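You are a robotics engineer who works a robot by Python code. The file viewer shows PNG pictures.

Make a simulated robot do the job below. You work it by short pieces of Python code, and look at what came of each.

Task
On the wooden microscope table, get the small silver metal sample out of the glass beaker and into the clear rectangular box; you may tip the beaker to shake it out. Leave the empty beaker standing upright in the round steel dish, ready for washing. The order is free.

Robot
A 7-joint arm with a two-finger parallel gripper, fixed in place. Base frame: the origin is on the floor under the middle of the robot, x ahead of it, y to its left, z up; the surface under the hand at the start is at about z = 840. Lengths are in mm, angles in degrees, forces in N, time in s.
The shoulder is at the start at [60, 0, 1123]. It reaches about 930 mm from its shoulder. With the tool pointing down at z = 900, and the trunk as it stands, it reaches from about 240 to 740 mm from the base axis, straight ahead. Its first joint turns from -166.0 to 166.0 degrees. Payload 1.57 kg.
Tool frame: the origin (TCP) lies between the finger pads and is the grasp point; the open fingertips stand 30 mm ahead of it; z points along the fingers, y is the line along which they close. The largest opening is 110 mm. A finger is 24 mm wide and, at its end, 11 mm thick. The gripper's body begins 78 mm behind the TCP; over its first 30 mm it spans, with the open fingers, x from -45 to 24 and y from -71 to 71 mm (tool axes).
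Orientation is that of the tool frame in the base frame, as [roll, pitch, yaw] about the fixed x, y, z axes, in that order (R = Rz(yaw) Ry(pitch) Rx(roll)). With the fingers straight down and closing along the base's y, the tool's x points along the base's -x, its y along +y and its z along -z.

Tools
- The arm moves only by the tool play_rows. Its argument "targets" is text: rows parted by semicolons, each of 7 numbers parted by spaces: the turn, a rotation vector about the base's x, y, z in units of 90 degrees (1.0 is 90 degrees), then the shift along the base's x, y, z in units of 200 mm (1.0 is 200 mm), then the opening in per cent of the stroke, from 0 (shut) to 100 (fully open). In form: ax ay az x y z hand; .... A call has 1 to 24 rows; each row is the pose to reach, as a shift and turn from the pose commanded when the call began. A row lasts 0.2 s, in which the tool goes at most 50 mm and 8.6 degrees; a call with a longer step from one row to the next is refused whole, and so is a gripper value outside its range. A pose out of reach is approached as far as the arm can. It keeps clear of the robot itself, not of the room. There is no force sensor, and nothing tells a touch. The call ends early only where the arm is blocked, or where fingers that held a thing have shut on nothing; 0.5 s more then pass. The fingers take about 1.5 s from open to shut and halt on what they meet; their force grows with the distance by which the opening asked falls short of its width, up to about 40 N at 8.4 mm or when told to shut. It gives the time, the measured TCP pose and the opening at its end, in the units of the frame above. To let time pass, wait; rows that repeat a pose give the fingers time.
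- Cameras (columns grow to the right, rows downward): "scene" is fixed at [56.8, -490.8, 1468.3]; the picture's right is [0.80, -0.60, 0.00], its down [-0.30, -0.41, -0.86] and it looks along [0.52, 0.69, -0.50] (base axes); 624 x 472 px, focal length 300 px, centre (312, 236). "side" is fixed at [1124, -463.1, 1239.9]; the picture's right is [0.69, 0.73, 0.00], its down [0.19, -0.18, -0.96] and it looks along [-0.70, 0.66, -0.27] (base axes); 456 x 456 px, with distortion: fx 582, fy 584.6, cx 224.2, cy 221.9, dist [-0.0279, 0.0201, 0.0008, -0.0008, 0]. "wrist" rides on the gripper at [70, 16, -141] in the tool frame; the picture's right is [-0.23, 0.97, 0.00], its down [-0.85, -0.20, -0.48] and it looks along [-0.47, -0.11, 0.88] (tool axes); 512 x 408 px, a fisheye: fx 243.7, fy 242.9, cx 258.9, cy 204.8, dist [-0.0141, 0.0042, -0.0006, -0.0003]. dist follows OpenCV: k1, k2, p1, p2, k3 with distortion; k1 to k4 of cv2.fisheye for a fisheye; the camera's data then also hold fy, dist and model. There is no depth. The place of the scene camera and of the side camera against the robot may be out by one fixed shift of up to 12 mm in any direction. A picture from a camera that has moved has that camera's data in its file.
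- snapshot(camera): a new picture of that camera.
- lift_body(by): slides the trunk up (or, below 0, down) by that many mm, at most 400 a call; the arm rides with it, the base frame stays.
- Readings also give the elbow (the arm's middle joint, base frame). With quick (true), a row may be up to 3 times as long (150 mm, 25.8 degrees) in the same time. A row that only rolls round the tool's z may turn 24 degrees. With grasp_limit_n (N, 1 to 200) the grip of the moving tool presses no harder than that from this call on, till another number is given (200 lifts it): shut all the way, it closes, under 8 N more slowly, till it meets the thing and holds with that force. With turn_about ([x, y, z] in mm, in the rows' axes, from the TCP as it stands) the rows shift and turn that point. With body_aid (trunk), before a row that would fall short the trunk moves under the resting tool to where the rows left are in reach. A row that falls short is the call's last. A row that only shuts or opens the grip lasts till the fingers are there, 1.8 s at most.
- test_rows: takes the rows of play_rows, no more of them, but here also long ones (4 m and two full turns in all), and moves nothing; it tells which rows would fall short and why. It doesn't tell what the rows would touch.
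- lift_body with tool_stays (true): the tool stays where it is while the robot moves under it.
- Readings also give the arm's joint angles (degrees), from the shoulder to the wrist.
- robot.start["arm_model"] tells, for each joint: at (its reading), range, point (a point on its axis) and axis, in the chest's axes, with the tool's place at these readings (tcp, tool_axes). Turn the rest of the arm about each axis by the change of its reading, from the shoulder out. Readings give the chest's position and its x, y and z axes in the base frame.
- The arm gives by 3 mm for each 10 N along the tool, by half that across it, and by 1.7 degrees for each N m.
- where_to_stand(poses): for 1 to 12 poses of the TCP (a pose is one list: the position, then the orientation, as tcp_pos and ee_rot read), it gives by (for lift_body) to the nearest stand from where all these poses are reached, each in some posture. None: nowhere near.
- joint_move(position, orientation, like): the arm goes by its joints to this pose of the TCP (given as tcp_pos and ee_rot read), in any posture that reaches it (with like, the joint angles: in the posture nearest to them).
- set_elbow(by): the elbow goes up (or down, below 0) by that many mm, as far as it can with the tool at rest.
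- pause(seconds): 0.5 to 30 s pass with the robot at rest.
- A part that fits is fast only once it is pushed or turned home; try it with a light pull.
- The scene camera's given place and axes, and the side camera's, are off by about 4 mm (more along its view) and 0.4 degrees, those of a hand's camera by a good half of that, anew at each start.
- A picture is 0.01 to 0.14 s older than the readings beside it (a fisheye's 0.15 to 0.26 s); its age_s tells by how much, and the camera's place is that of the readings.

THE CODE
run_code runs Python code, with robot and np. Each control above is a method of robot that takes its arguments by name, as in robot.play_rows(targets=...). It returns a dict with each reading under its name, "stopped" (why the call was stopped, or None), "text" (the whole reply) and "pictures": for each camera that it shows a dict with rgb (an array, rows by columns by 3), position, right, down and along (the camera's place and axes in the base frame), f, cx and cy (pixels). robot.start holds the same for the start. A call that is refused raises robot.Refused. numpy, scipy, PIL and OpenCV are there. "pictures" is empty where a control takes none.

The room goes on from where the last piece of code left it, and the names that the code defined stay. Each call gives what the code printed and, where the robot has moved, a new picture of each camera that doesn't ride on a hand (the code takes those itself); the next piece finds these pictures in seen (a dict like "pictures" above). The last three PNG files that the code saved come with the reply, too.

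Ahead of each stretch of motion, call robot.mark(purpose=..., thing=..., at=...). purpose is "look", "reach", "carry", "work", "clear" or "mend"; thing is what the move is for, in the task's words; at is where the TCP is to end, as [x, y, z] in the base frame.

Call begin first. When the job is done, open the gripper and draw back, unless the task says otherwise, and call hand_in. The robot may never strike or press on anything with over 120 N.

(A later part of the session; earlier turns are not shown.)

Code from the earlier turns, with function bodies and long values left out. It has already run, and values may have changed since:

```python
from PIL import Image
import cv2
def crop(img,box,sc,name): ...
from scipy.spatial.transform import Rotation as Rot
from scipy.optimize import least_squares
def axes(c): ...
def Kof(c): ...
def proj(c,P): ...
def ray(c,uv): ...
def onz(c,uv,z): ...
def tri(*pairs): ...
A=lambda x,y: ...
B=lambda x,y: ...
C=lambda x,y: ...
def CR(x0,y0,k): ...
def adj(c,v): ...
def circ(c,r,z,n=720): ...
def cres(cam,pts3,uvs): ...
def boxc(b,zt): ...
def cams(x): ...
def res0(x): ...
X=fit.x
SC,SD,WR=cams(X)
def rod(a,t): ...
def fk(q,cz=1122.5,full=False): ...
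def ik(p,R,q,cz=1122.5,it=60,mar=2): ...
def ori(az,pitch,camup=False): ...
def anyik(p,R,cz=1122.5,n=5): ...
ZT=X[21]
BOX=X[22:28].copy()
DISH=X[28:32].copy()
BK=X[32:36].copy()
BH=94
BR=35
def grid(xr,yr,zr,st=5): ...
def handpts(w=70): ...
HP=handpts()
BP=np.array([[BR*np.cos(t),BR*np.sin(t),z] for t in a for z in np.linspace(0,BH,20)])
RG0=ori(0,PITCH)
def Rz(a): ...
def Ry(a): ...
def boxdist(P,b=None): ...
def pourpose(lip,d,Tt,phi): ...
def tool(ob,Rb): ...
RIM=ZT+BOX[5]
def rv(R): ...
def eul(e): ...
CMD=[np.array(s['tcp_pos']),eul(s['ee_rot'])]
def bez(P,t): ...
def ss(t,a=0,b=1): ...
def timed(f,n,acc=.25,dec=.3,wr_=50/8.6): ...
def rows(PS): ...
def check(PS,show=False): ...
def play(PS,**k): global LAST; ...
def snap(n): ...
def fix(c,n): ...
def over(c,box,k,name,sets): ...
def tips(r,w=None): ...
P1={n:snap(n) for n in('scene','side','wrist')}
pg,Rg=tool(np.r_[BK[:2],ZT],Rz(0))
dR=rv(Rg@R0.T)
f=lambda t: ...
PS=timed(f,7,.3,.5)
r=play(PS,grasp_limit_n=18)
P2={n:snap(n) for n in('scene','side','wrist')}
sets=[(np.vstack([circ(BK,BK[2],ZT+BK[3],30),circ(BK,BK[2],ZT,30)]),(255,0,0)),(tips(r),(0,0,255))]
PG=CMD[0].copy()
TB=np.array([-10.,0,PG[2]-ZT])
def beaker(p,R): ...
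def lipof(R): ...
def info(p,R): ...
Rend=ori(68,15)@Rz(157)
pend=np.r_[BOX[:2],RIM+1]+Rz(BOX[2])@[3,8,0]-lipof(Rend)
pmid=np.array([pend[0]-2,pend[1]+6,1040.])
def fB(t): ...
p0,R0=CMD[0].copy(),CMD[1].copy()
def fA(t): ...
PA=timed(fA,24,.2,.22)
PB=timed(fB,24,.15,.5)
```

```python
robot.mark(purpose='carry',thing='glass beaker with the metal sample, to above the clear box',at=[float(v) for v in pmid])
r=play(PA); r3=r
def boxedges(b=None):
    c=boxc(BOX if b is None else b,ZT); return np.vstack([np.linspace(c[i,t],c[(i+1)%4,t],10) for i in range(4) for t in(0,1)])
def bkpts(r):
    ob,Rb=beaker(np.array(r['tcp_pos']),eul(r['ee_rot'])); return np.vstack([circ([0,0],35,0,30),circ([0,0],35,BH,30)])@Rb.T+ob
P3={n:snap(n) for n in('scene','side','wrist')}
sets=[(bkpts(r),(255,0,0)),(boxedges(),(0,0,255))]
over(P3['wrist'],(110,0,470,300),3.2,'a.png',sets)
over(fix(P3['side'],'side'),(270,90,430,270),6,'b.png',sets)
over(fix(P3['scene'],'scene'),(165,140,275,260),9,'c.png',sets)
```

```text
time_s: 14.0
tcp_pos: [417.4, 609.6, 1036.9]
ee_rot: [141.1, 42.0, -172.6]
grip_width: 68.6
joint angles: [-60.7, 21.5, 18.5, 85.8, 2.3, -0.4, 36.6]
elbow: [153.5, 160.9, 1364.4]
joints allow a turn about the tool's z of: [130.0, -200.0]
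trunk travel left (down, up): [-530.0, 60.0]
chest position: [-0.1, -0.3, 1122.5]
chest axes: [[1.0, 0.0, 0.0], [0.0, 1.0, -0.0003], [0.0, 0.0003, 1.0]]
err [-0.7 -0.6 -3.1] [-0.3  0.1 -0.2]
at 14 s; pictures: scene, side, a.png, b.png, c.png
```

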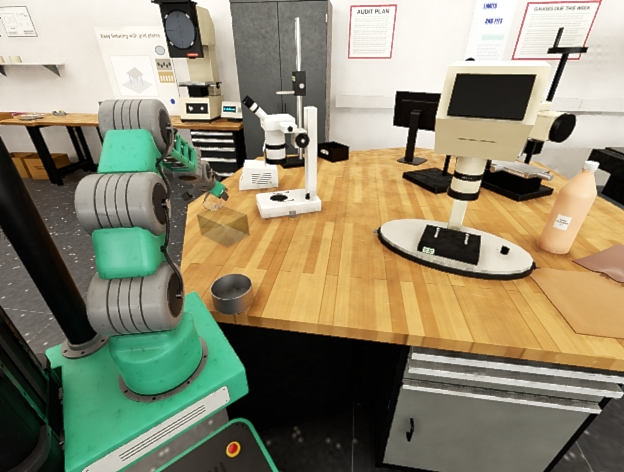

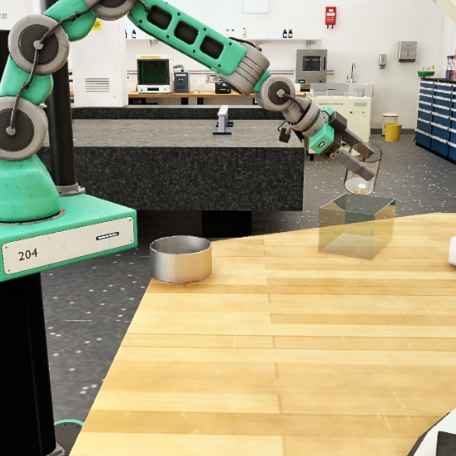

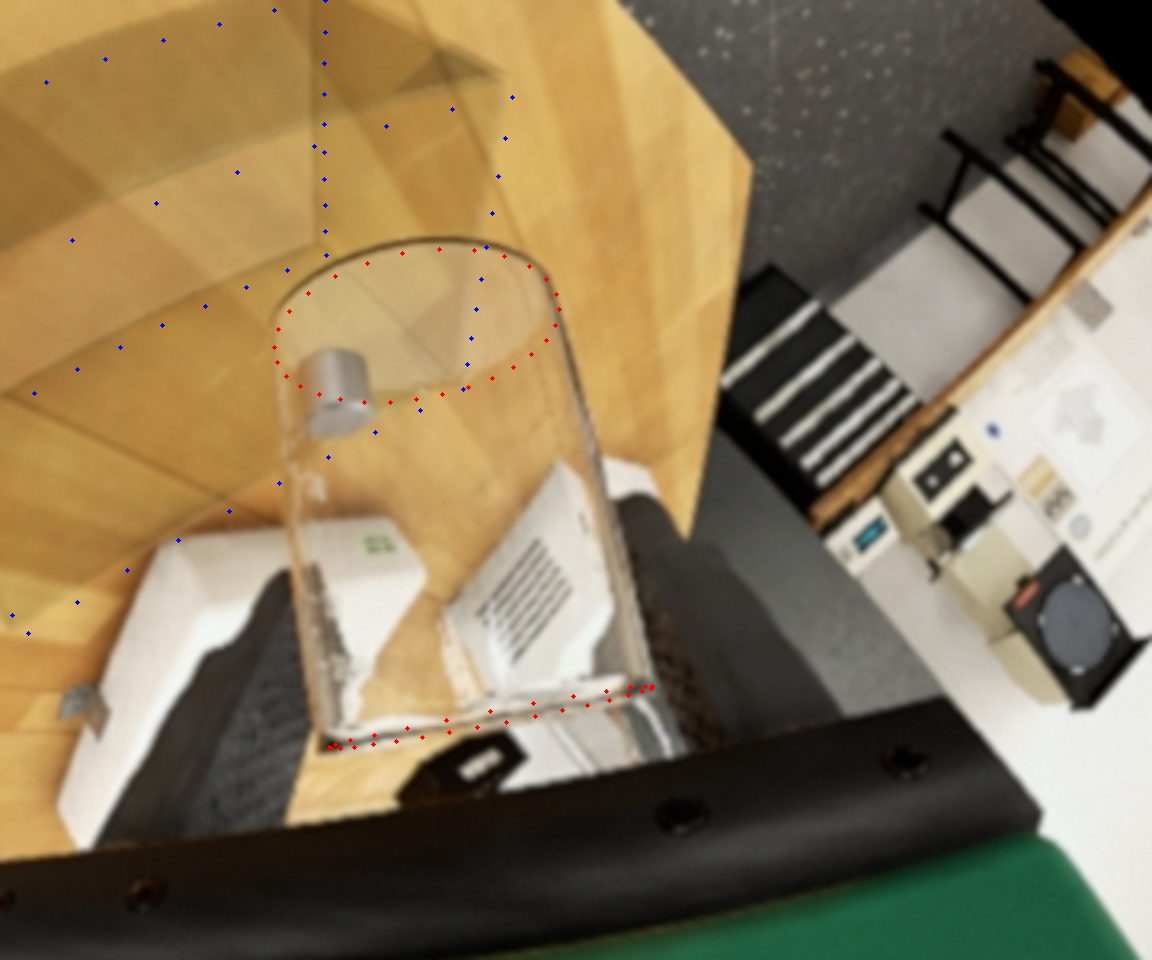

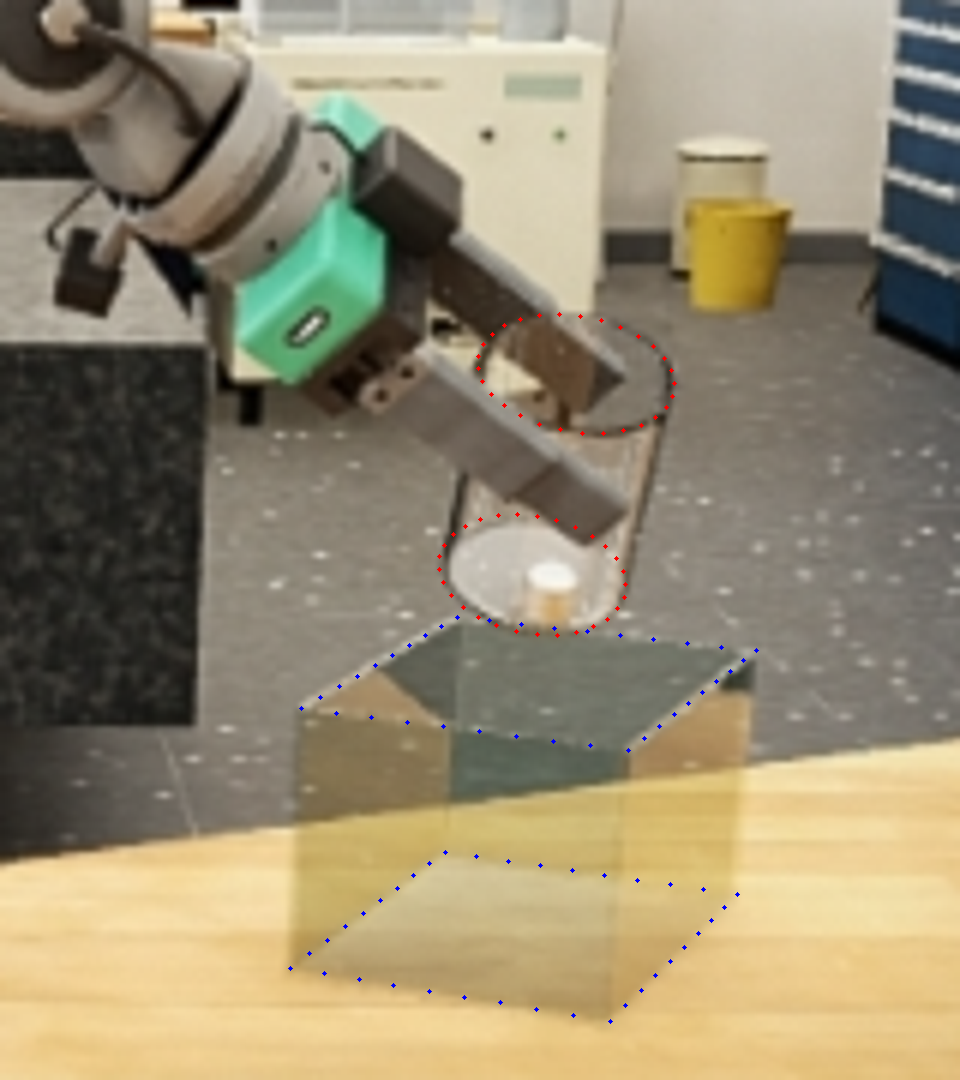

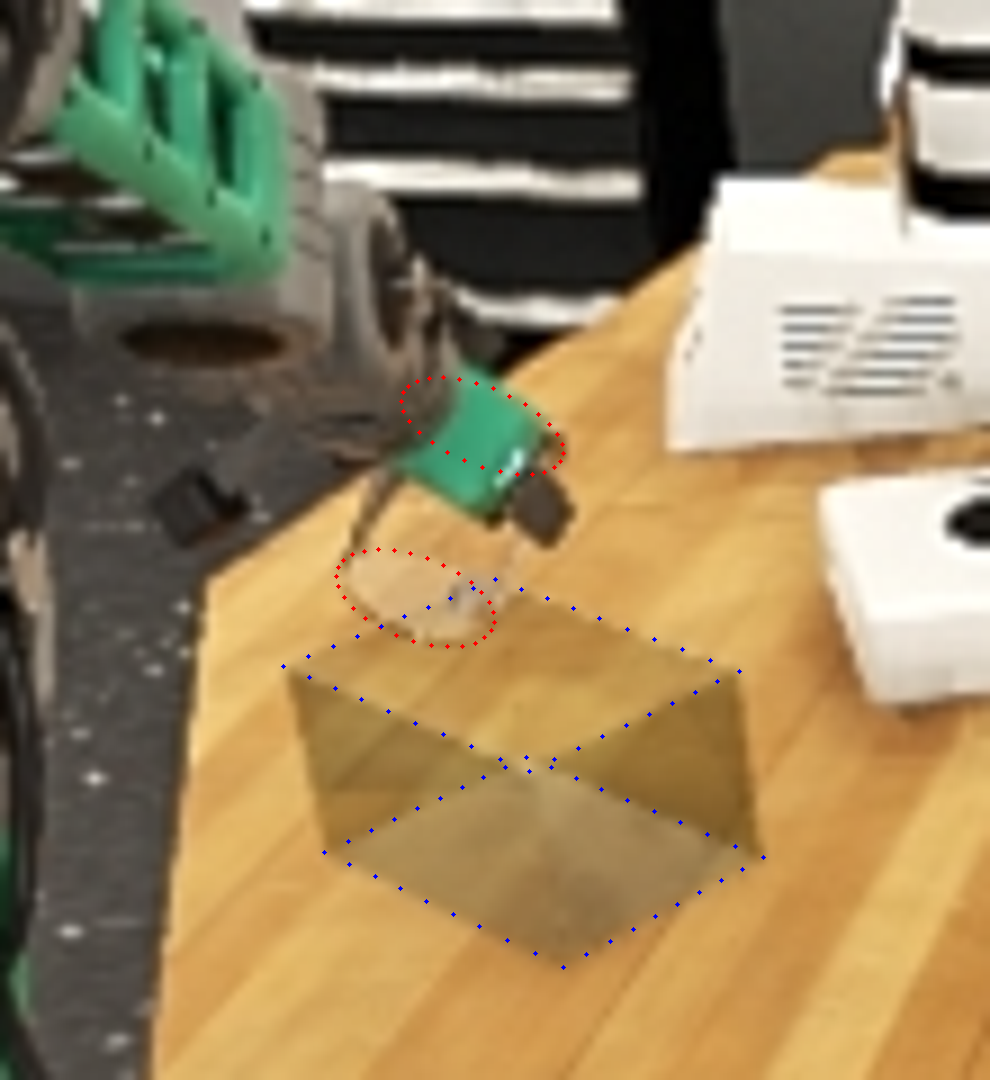

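```python
check(PB)
robot.mark(purpose='work',thing='tip the metal sample out of the beaker into the clear box',at=[float(v) for v in pend])
r=play(PB); r4=r
P4={n:snap(n) for n in('scene','side','wrist')}
sets=[(bkpts(r),(255,0,0))]
over(P4['wrist'],(0,0,512,408),2.2,'a.png',sets)
over(fix(P4['side'],'side'),(270,110,430,280),6,'b.png',sets)
over(fix(P4['scene'],'scene'),(165,150,275,260),9,'c.png',sets)
```

```text
max step [3.5 7.1] end q [-51.7  28.4  27.2  87.8 -19.6 -36.2 140.8]
every row is in reach
time_s: 19.1
tcp_pos: [419.9, 603.8, 983.8]
ee_rot: [124.5, -62.7, 126.6]
grip_width: 68.6
joint angles: [-51.6, 28.0, 28.1, 87.3, -19.8, -36.1, 140.6]
elbow: [199.1, 175.2, 1319.0]
joints allow a turn about the tool's z of: [30.0, -310.0]
trunk travel left (down, up): [-530.0, 60.0]
chest position: [0.0, -0.3, 1122.5]
chest axes: [[1.0, 0.0, -0.0001], [0.0, 1.0, -0.0002], [0.0001, 0.0002, 1.0]]
err [-0.2 -0.4  0.1] [-0.1 -0.   0. ]
at 19 s; pictures: scene, side, a.png, b.png, c.png
```

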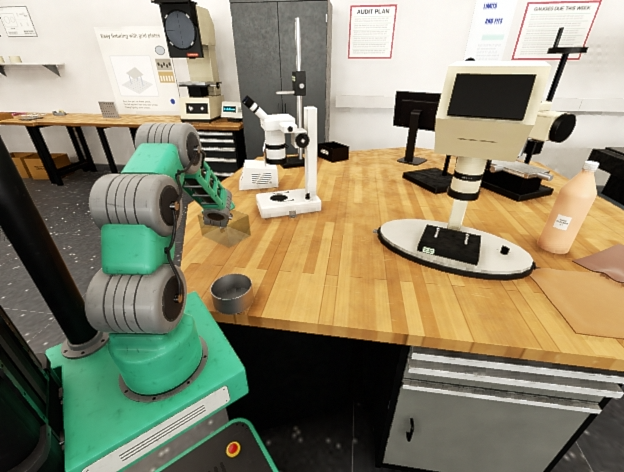

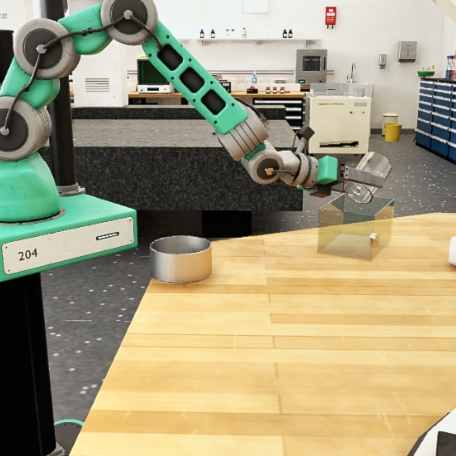

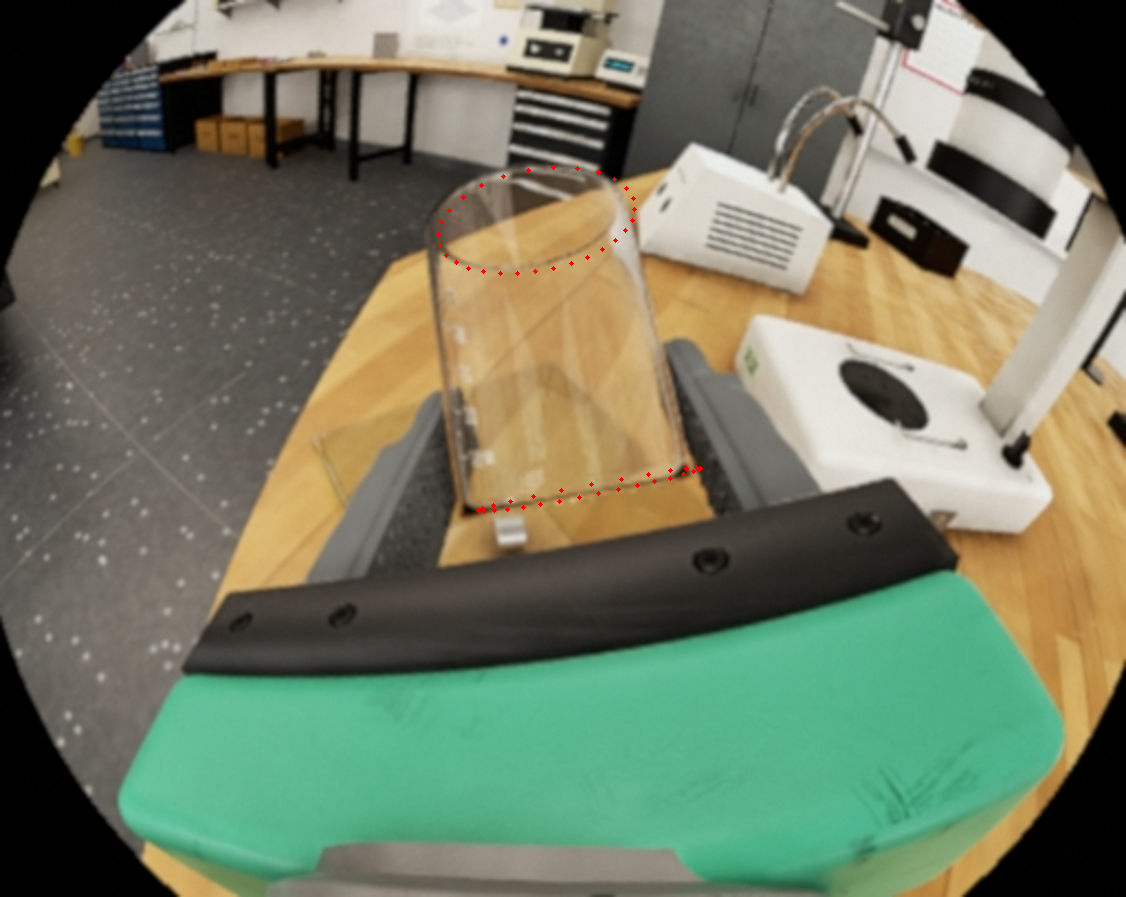

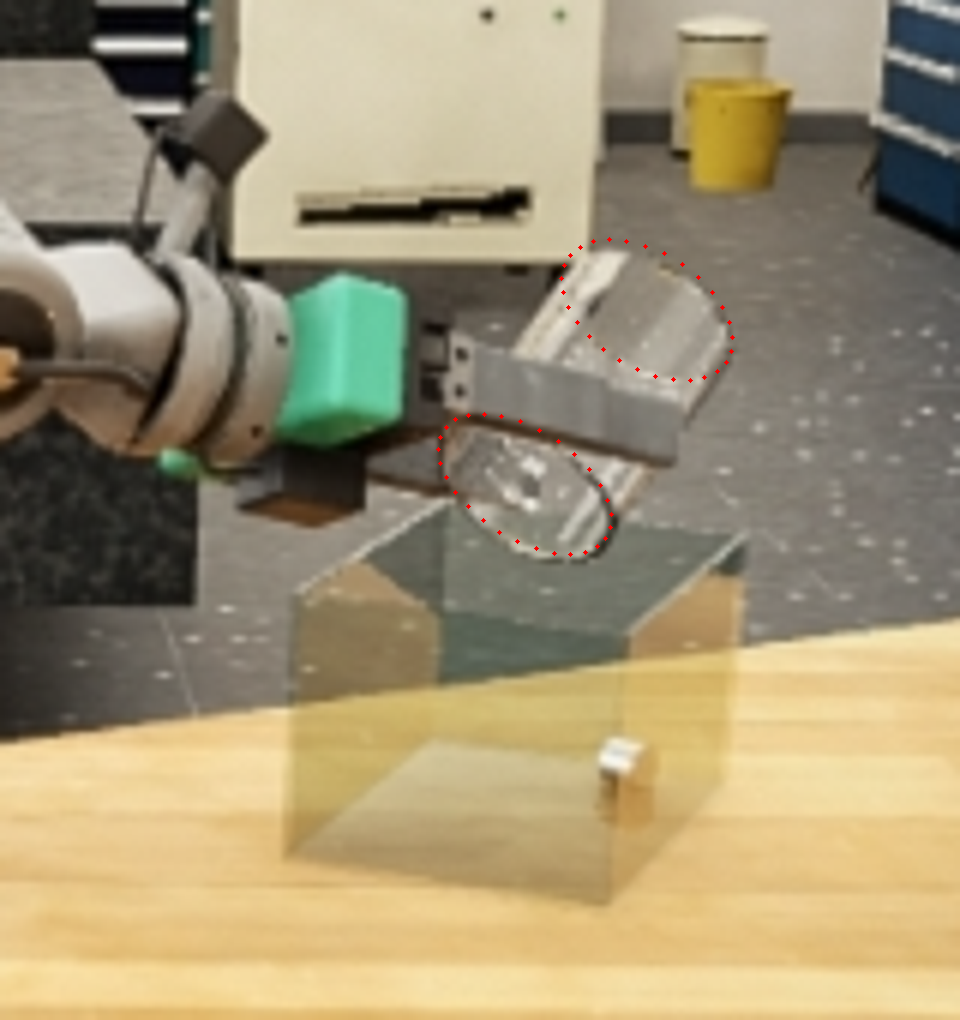

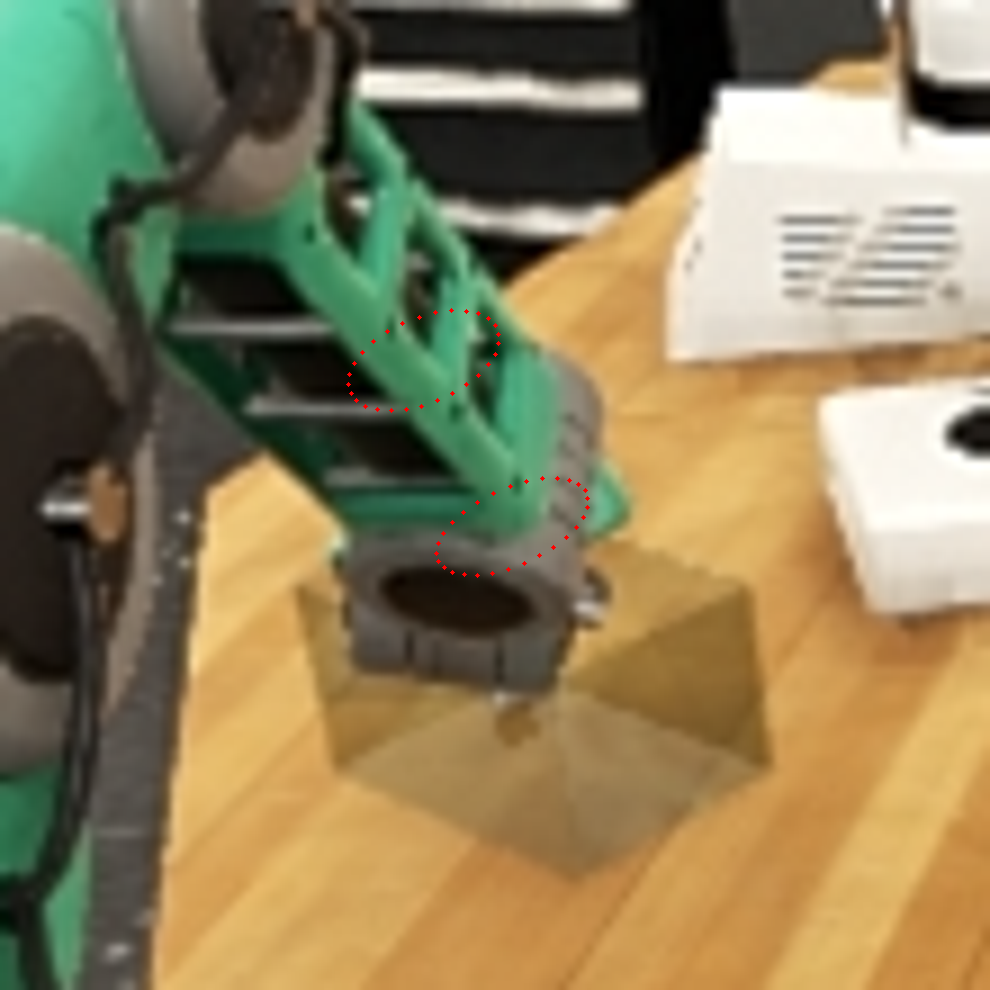

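```python
g=CR(270,110,6);h=CR(165,150,9)
obs=[(SD,0,1,g(293,595)),(SD,3,1,g(447,503)),(SD,2,1,g(748,535)),(SD,1,1,g(630,637)),(SD,0,0,g(284,855)),(SD,1,0,g(610,906)),(SC,3,1,h(295,585)),(SC,1,1,h(750,587)),(SC,3,0,h(335,770)),(SC,0,0,h(577,885)),(SC,1,0,h(773,767))]
fb=least_squares(lambda v:np.concatenate([proj(c,boxc(np.r_[v,BOX[3:]],ZT)[k,t])[0]-uv for c,k,t,uv in obs]),BOX[:3]); BOX0=BOX.copy(); BOX[:3]=fb.x; print(BOX0,BOX)
sp=tri((SD,g(622,765)),(P4['wrist'],(511/2.2,533/2.2))); print('sample',sp,(sp[0]-np.r_[BOX[:2],ZT])@Rz(BOX[2]))
AZD=-50
pd,Rd=tool(np.r_[DISH[:2],ZT+3],Rz(AZD)); pab=pd+[0,0,76]
p0,R0=CMD[0].copy(),CMD[1].copy(); dR=rv(Rd@R0.T); print(dR,np.linalg.norm(dR),pd)
fC=lambda t:(bez([p0,p0+[-5,-25,85],pab+[35,130,85],pab+[0,0,55],pab],t),Rot.from_rotvec(dR*(ss(t,-.1,.95)-ss(0,-.1,.95))/(1-ss(0,-.1,.95)),degrees=True).as_matrix()@R0,0)
PC=timed(fC,24,.15,.2)
for p,R,_ in PC: 
    W=HP@R.T+p; print(info(p,R),'plate %.0f'%np.linalg.norm(np.maximum(W-[181,184,950],0),axis=1).min())
check(PC,True); check(PC[1::2]+[(pd+[0,0,30],Rd,0),(pd-[0,0,4],Rd,0),(pd-60*Rd[:,2]+[0,0,70],Rd,0)])
```

```text
[423.9 607.7  16.5 118.  170.3  96.7] [426.  600.3  17.6 118.  170.3  96.7]
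sample (array([429.3, 667.8, 847.2]), [0.8, 0.8]) [23.5 63.3  6.6]
[-124.7  -14.8    6.4] 125.72798214754282 [278.6 219.1 921.1]
tcp [419.4 601.6 990.5] tilt 124 head -89 lip [ 1.6 12.3  7.6] hand 25 beaker 34 plate 173
tcp [ 417.1  594.6 1001.9] tilt 121 head -88 lip [-3.4  3.9 18.5] hand 33 beaker 39 plate 175
tcp [ 412.3  581.5 1014.8] tilt 116 head -88 lip [-13.  -11.   30.8] hand 41 beaker 43 plate 182
tcp [ 405.5  563.9 1026.3] tilt 110 head -87 lip [-26.  -30.6  42.2] hand 45 beaker 48 plate 197
tcp [ 398.2  545.3 1035. ] tilt 104 head -87 lip [-39.8 -51.   51.3] hand 51 beaker 53 plate 216
tcp [ 390.7  526.2 1041.8] tilt 97 head -87 lip [-53.9 -71.8  59. ] hand 58 beaker 59 plate 233
tcp [ 383.   506.9 1047.1] tilt 91 head -86 lip [-68.  -92.6  65.9] hand 67 beaker 66 plate 243
tcp [ 375.3  487.4 1051.3] tilt 85 head -86 lip [ -82.2 -113.5   72.1] hand 78 beaker 64 plate 250
tcp [ 367.7  467.9 1054.6] tilt 78 head -86 lip [ -96.3 -134.1   77.8] hand 90 beaker 61 plate 257
tcp [ 360.   448.3 1057. ] tilt 72 head -85 lip [-110.2 -154.5   83.2] hand 106 beaker 60 plate 255
tcp [ 352.5  428.7 1058.6] tilt 66 head -85 lip [-124.  -174.7   88.3] hand 121 beaker 62 plate 243
tcp [ 345.   409.2 1059.6] tilt 60 head -85 lip [-137.6 -194.4   93.1] hand 129 beaker 72 plate 233
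tcp [ 337.6  389.7 1059.8] tilt 53 head -85 lip [-151.  -213.6   97.6] hand 139 beaker 87 plate 224
tcp [ 330.3  370.3 1059.4] tilt 47 head -84 lip [-164.1 -232.4  101.7] hand 151 beaker 104 plate 209
tcp [ 323.2  350.9 1058.3] tilt 41 head -84 lip [-177.  -250.7  105.3] hand 163 beaker 120 plate 192
tcp [ 316.2  331.6 1056.4] tilt 34 head -84 lip [-189.7 -268.4  108.3] hand 178 beaker 139 plate 174
tcp [ 309.3  312.4 1053.6] tilt 28 head -84 lip [-202.1 -285.6  110.7] hand 194 beaker 159 plate 157
tcp [ 302.5  293.2 1049.8] tilt 22 head -84 lip [-214.2 -302.2  112. ] hand 210 beaker 181 plate 138
tcp [ 296.   274.  1044.6] tilt 15 head -84 lip [-226.1 -318.3  111.9] hand 224 beaker 204 plate 120
tcp [ 289.7  255.  1037.4] tilt 9 head -83 lip [-237.5 -333.8  109.6] hand 224 beaker 229 plate 105
tcp [ 284.6  239.2 1028.6] tilt 4 head -83 lip [-246.8 -346.4  104.7] hand 225 beaker 250 plate 93
tcp [ 280.9  227.  1017.8] tilt 1 head -83 lip [-253.7 -356.    96.4] hand 226 beaker 266 plate 81
tcp [ 278.9  220.1 1004.7] tilt 0 head 106 lip [-239.8 -294.3   83.9] hand 226 beaker 274 plate 70
tcp [278.6 219.1 997.1] tilt 0 head 106 lip [-240.4 -295.1   76.3] hand 224 beaker 275 plate 65
[419.4 601.6 990.5] [-51.9  26.3  27.5  88.4 -18.6 -33.9 141. ] True
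[ 417.1  594.6 1001.9] [-52.1  23.   26.6  90.7 -16.8 -29.5 141. ] True
[ 412.3  581.5 1014.8] [-52.5  18.5  25.4  93.8 -14.3 -23.  140.6] True
[ 405.5  563.9 1026.3] [-53.2  13.8  23.8  97.1 -11.3 -15.2 139.5] True
[ 398.2  545.3 1035. ] [-54.2   9.9  22.3  99.6  -8.2  -7.4 138.1] True
[ 390.7  526.2 1041.8] [-55.3   6.6  20.8 101.6  -4.9   0.2 136.4] True
[ 383.   506.9 1047.1] [-56.8   4.1  19.4 103.1  -1.3   7.6 134.2] True
[ 375.3  487.4 1051.3] [-58.5   2.1  18.1 104.1   2.6  14.7 131.7] True
[ 367.7  467.9 1054.6] [-60.5   0.8  17.  104.7   7.   21.4 128.7] True
[ 360.   448.3 1057. ] [-62.7  -0.1  15.9 105.1  12.   27.6 125.2] True
[ 352.5  428.7 1058.6] [-65.1  -0.4  15.  105.2  17.5  33.3 121.2] True
[ 345.   409.2 1059.6] [-67.6  -0.3  14.3 105.2  23.7  38.4 116.6] True
[ 337.6  389.7 1059.8] [-70.3   0.4  13.6 105.2  30.5  42.8 111.5] True
[ 330.3  370.3 1059.4] [-73.    1.6  13.1 105.1  37.8  46.4 106. ] True
[ 323.2  350.9 1058.3] [-75.6   3.2  12.6 105.   45.3  49.4 100.2] True
[ 316.2  331.6 1056.4] [-78.    5.2  12.1 105.   52.8  51.7  94.2] True
[ 309.3  312.4 1053.6] [-80.2   7.5  11.9 105.2  60.   53.3  88.5] True
[ 302.5  293.2 1049.8] [-82.2  10.   11.8 105.6  66.6  54.5  83.2] True
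[ 296.   274.  1044.6] [-84.   12.6  12.  106.3  72.3  55.2  78.8] True
[ 289.7  255.  1037.4] [-85.5  15.1  12.6 107.3  76.8  55.6  75.5] True
[ 284.6  239.2 1028.6] [-86.6  17.   13.7 108.4  79.1  55.7  74.2] True
[ 280.9  227.  1017.8] [-87.4  18.2  15.  109.4  79.3  55.8  74.9] True
[ 278.9  220.1 1004.7] [-87.6  18.3  16.6 110.4  77.   55.5  78. ] True
[278.6 219.1 997.1] [-87.6  18.5  17.4 110.5  75.5  55.2  79.8] True
max step [22.1  6.4] end q [-87.6  18.5  17.4 110.5  75.5  55.2  79.8]
every row is in reach
[ 247.   256.8 1025.5] [-92.5  40.8 -23.  124.7  82.   59.6  75.1] False
max step [119.   12.7] end q [-92.5  40.8 -23.  124.7  82.   59.6  75.1]
would fall short: row 15 (row 15: joint 5 at its end (1 is at the shoulder); short by 7.0 mm and 0.0 degrees; the last pose is in reach with the trunk moved by 50.0 mm; with body_aid the robot looks for a place from which the rows are in reach)
at 19 s; pictures: scene, side
```

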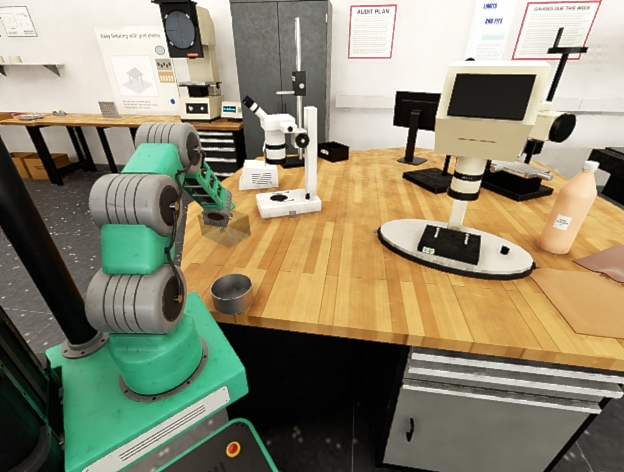

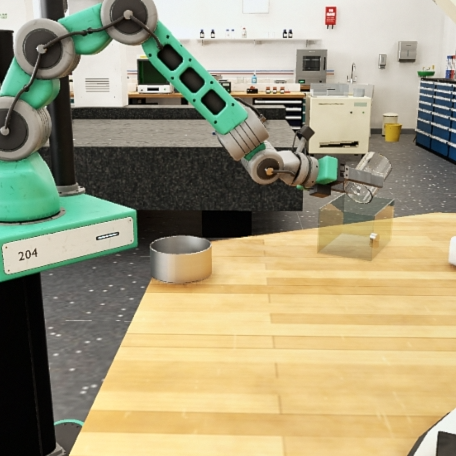

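```python
AZD=-46
pd,Rd=tool(np.r_[DISH[:2],ZT+3],Rz(AZD)); pab=pd+[0,0,72]; dR=rv(Rd@R0.T)
fC=lambda t:(bez([p0,p0+[-5,-25,80],pab+[35,130,70],pab+[0,0,45],pab],t),Rot.from_rotvec(dR*(ss(t,-.1,.95)-ss(0,-.1,.95))/(1-ss(0,-.1,.95)),degrees=True).as_matrix()@R0,0)
PC=timed(fC,23,.15,.2)
def dishdist(W): return np.hypot(np.hypot(*(W[:,:2]-DISH[:2]).T)-DISH[2],np.maximum(W[:,2]-ZT-DISH[3],0)).min()
cl=[]
for p,R,_ in PC:
    ob,Rb=beaker(p,R); W=np.vstack([HP@R.T+p,BP@Rb.T+ob]); cl.append((boxdist(W),dishdist(W)))
cl=np.min(cl,0); t=robot.test_rows(targets=rows(PC))['text']; print(cl,t)
assert cl.min()>15 and 'every row' in t
robot.mark(purpose='carry',thing='empty glass beaker, into the round steel dish',at=[float(v) for v in pd])
r=play(PC); r5=r
P5={n:snap(n) for n in('scene','side','wrist')}
sets=[(bkpts(r),(255,0,0)),(np.vstack([circ(DISH,DISH[2],ZT+DISH[3],40),circ(DISH,DISH[2]-1,ZT+3,40)]),(0,0,255))]
over(P5['wrist'],(90,0,410,270),3.6,'a.png',sets)
over(fix(P5['side'],'side'),(100,120,260,295),6,'b.png',sets)
over(fix(P5['scene'],'scene'),(165,200,275,325),8,'c.png',sets)
```

```text
[24.6 30.4] every row is in reach
time_s: 24.1
tcp_pos: [277.8, 218.3, 992.9]
ee_rot: [-179.8, 55.1, 133.8]
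grip_width: 68.5
joint angles: [-89.0, 15.9, 20.1, 111.9, 73.2, 53.1, 81.1]
elbow: [63.6, 165.7, 1378.8]
joints allow a turn about the tool's z of: [90.0, -250.0]
trunk travel left (down, up): [-530.0, 60.0]
chest position: [-0.1, -0.5, 1122.5]
chest axes: [[1.0, 0.0, 0.0], [0.0, 1.0, -0.0001], [0.0, 0.0001, 1.0]]
err [-0.3 -0.4 -0.2] [-0.2  0.  -0.4]
at 24 s; pictures: scene, side, a.png, b.png, c.png
```

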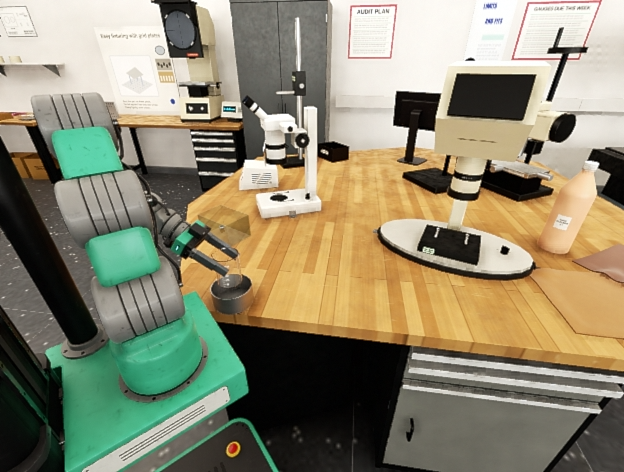

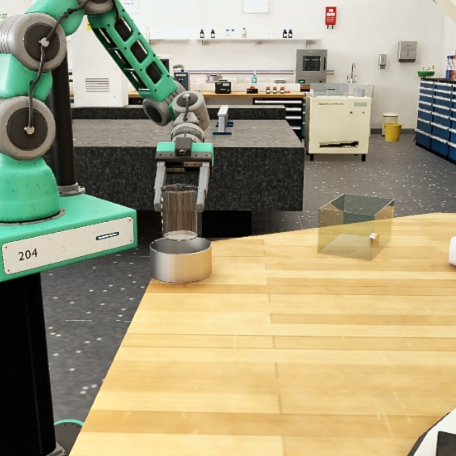

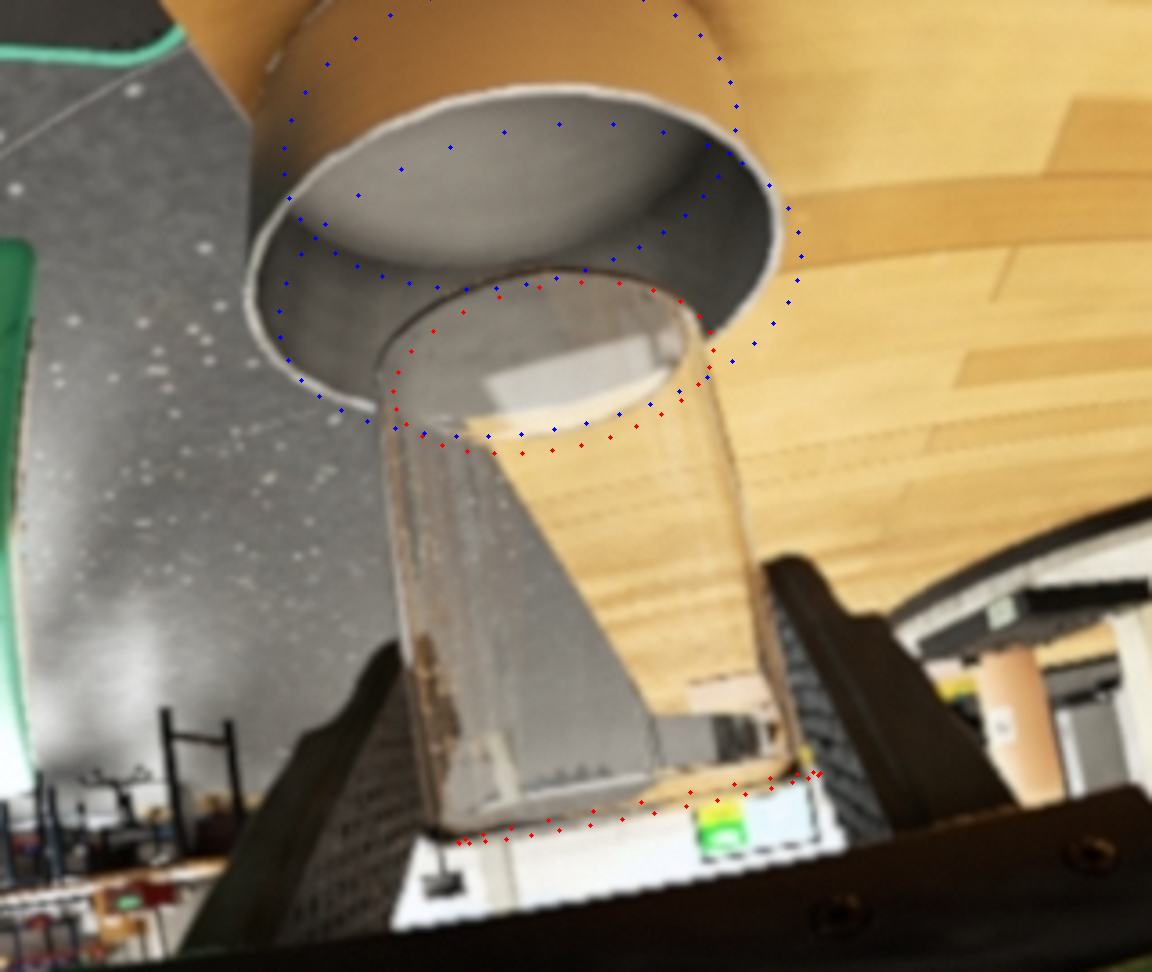

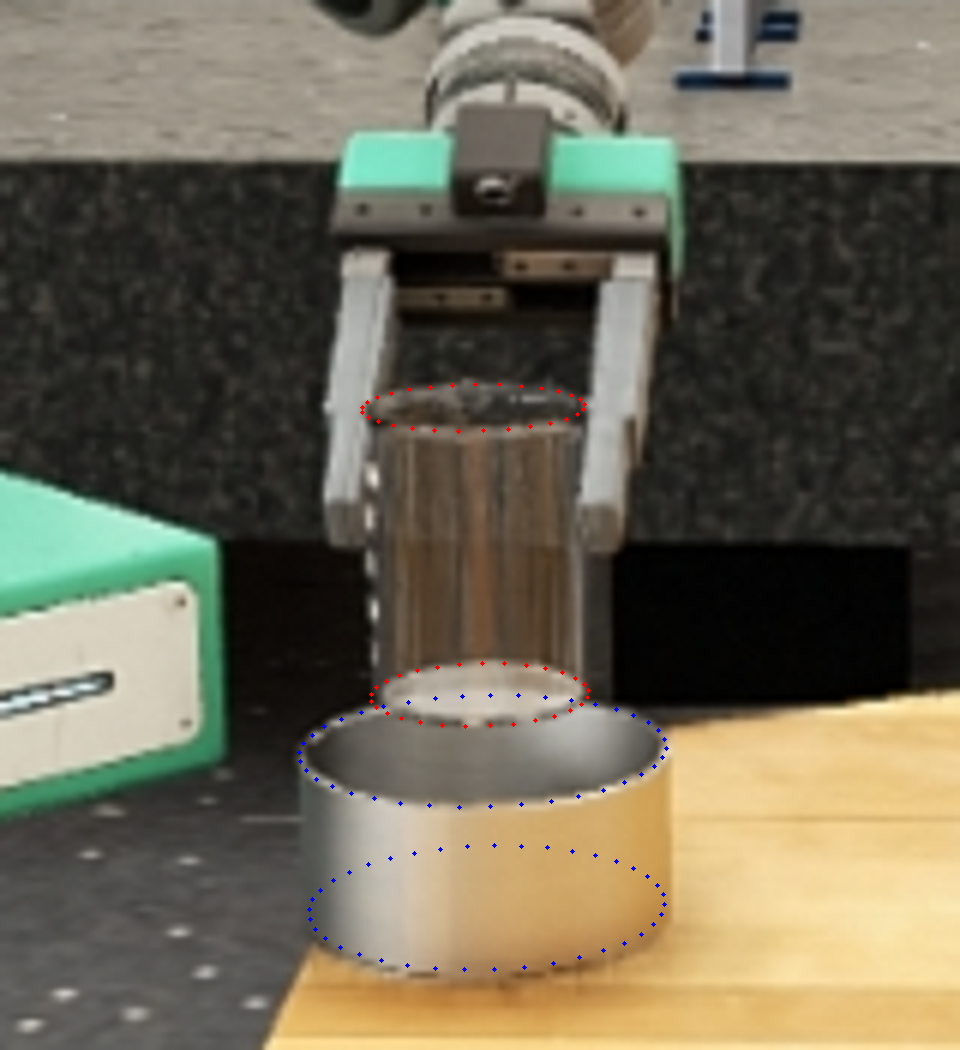

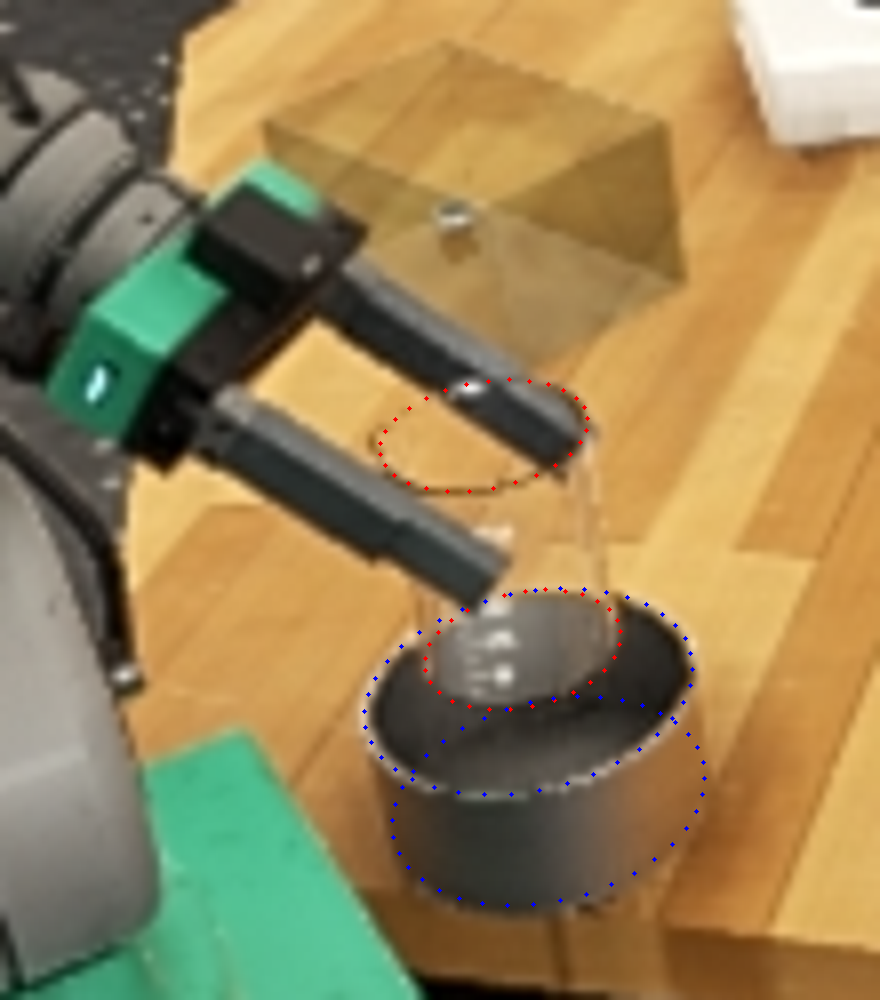

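```python
g=CR(90,0,3.6); W5=P5['wrist']
rimp=[g(*a) for a in[(250,290),(265,235),(330,160),(430,108),(550,90),(660,105),(745,155),(779,230),(755,295),(720,330),(370,407),(300,378),(262,335)]]
flo=[g(*a) for a in[(305,215),(370,255),(450,267),(540,255),(620,222),(690,165)]]
bot=[g(*a) for a in[(380,365),(410,322),(480,283),(565,268),(640,281),(690,310)]]
fr=least_squares(lambda v:cres(W5,circ(v,DISH[2],v[2]),rimp),[285,211,897]); print('rim',fr.x,fr.cost)
ff=least_squares(lambda v:cres(W5,circ(fr.x,DISH[2]-1,v[0]),flo),[843]); print('floor',ff.x,ff.cost)
ob,Rb=beaker(np.array(r['tcp_pos']),eul(r['ee_rot'])); print(ob)
fo=least_squares(lambda v:cres(W5,circ(v,34,ob[2]),bot),[285,211]); print('beaker bottom',fo.x,fo.cost)
pset=np.r_[pd[:2]+[-1.0,0],919.6]
p0=CMD[0].copy(); PD=timed(lambda t:(p0+(pset-p0)*t,Rd,0),11,.25,.65)
pout=pset-45*Rd[:,2]+[0,12,95]
fE=lambda t:(bez([pset,pset-30*Rd[:,2]+[0,0,25],pout],t),ori(AZD,35+17*ss(t,.1,1)),76+24*ss(t,.15,.8))
PE=timed(fE,9,.35,.35)
check(PD[1::2]+PE,True)
for p,R,gw in [(pset,Rd,76)]+PE:
    W=handpts(83.6)@R.T+p; W2=handpts(gw*1.1)@R.T+p
    print(p,round(gw),'dish %.1f'%dishdist(W2),'beaker %.1f'%np.hypot(np.hypot(*(W[:,:2]-DISH[:2]).T)-35,np.maximum(W[:,2]-ZT-97,0)).min(),'plate %.0f'%np.linalg.norm(np.maximum(W2-[181,184,950],0),axis=1).min())
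```

```text
rim [278.2 212.7 891.6] 0.29715262487637556
floor [836.3] 2.0511389855747093
[284.7 210.9 915.5]
beaker bottom [278.4 214.1] 0.4212720311182942
[278.  218.7 982.7] [-89.   16.3  20.9 111.8  71.6  52.4  83. ] True
[277.7 218.7 961.8] [-88.8  17.9  22.7 111.   68.4  51.3  86.8] True
[277.4 218.7 942.4] [-88.6  19.7  24.2 110.1  65.8  50.3  90.1] True
[277.2 218.7 928.8] [-88.5  21.   25.2 109.3  64.1  49.5  92.3] True
[277.1 218.7 921.2] [-88.4  21.8  25.7 108.8  63.2  49.1  93.5] True
[274.6 221.3 926. ] [-88.9  21.6  25.2 108.7  63.9  49.8  92.7] True
[270.2 226.3 939.2] [-89.5  20.3  24.  109.1  65.2  51.2  90.8] True
[265.8 231.9 955.1] [-89.4  16.9  22.6 110.3  64.9  52.6  89. ] True
[262.2 237.  970.6] [-88.8  13.1  21.2 111.6  63.7  54.   87.4] True
[259.1 241.9 986.3] [-88.1   9.6  19.7 112.5  62.7  55.5  85.7] True
[ 256.3  247.  1003.5] [-87.4   6.6  18.  113.1  62.2  57.2  83.5] True
[ 253.8  252.  1021.2] [-87.    4.9  16.2 112.8  63.3  59.1  80.6] True
[ 252.2  255.6 1034.4] [-87.2   4.7  14.7 112.2  65.4  60.3  77.9] True
[ 251.5  257.2 1040.4] [-87.4   4.8  14.  111.8  66.7  60.9  76.4] True
max step [20.9  3.5] end q [-87.4   4.8  14.  111.8  66.7  60.9  76.4]
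every row is in reach
[277.1 218.7 919.6] 76 dish 4.6 beaker 6.1 plate 33
[274.6 221.3 926. ] 76 dish 5.8 beaker 6.1 plate 33
[270.2 226.3 939.2] 77 dish 15.8 beaker 6.5 plate 33
[265.8 231.9 955.1] 82 dish 30.0 beaker 6.7 plate 32
[262.2 237.  970.6] 89 dish 44.5 beaker 10.9 plate 32
[259.1 241.9 986.3] 96 dish 59.3 beaker 22.8 plate 38
[ 256.3  247.  1003.5] 100 dish 75.9 beaker 39.0 plate 43
[ 253.8  252.  1021.2] 100 dish 93.4 beaker 56.4 plate 54
[ 252.2  255.6 1034.4] 100 dish 106.5 beaker 69.5 plate 64
[ 251.5  257.2 1040.4] 100 dish 112.5 beaker 75.4 plate 69
at 24 s; pictures: scene, side
```

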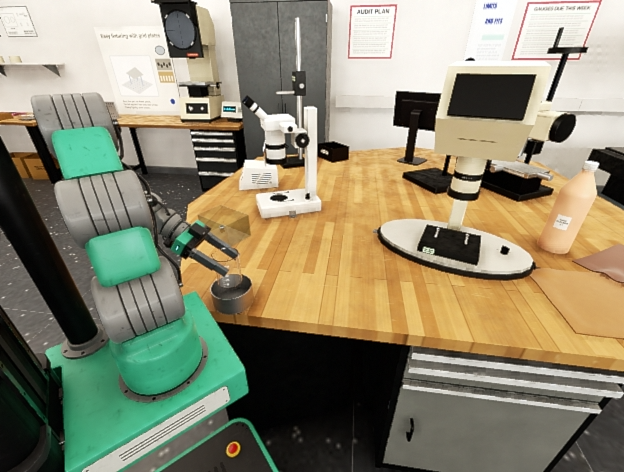

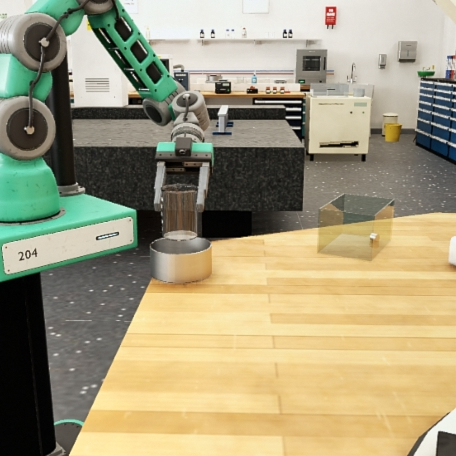

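```python
pset[2]=919.2; PD=timed(lambda t:(p0+(pset-p0)*t,Rd,0),10,.25,.65)
robot.mark(purpose='carry',thing='empty glass beaker, into the round steel dish',at=[float(v) for v in pset])
r=play(PD); r6=r
P6={n:snap(n) for n in('scene','side','wrist')}
sets=[(bkpts(r),(255,0,0)),(circ(DISH,DISH[2],ZT+DISH[3],40),(0,0,255))]
over(P6['wrist'],(90,0,410,270),3.6,'a.png',sets)
over(fix(P6['side'],'side'),(110,160,250,295),7,'b.png',sets)
over(fix(P6['scene'],'scene'),(165,215,275,325),9,'c.png',sets)
```

```text
time_s: 26.3
tcp_pos: [276.4, 219.4, 920.2]
ee_rot: [-179.8, 54.9, 133.7]
grip_width: 68.5
joint angles: [-88.2, 22.6, 25.9, 108.2, 62.8, 49.1, 94.0]
elbow: [65.5, 202.9, 1345.8]
joints allow a turn about the tool's z of: [80.0, -270.0]
trunk travel left (down, up): [-530.0, 60.0]
chest position: [-0.2, -0.1, 1125.9]
chest axes: [[1.0, 0.0, 0.0001], [0.0, 1.0, -0.0001], [-0.0001, 0.0001, 1.0]]
err [-0.7  0.7  1. ] [-0.   0.2 -0.5]
at 26 s; pictures: scene, side, a.png, b.png, c.png
```

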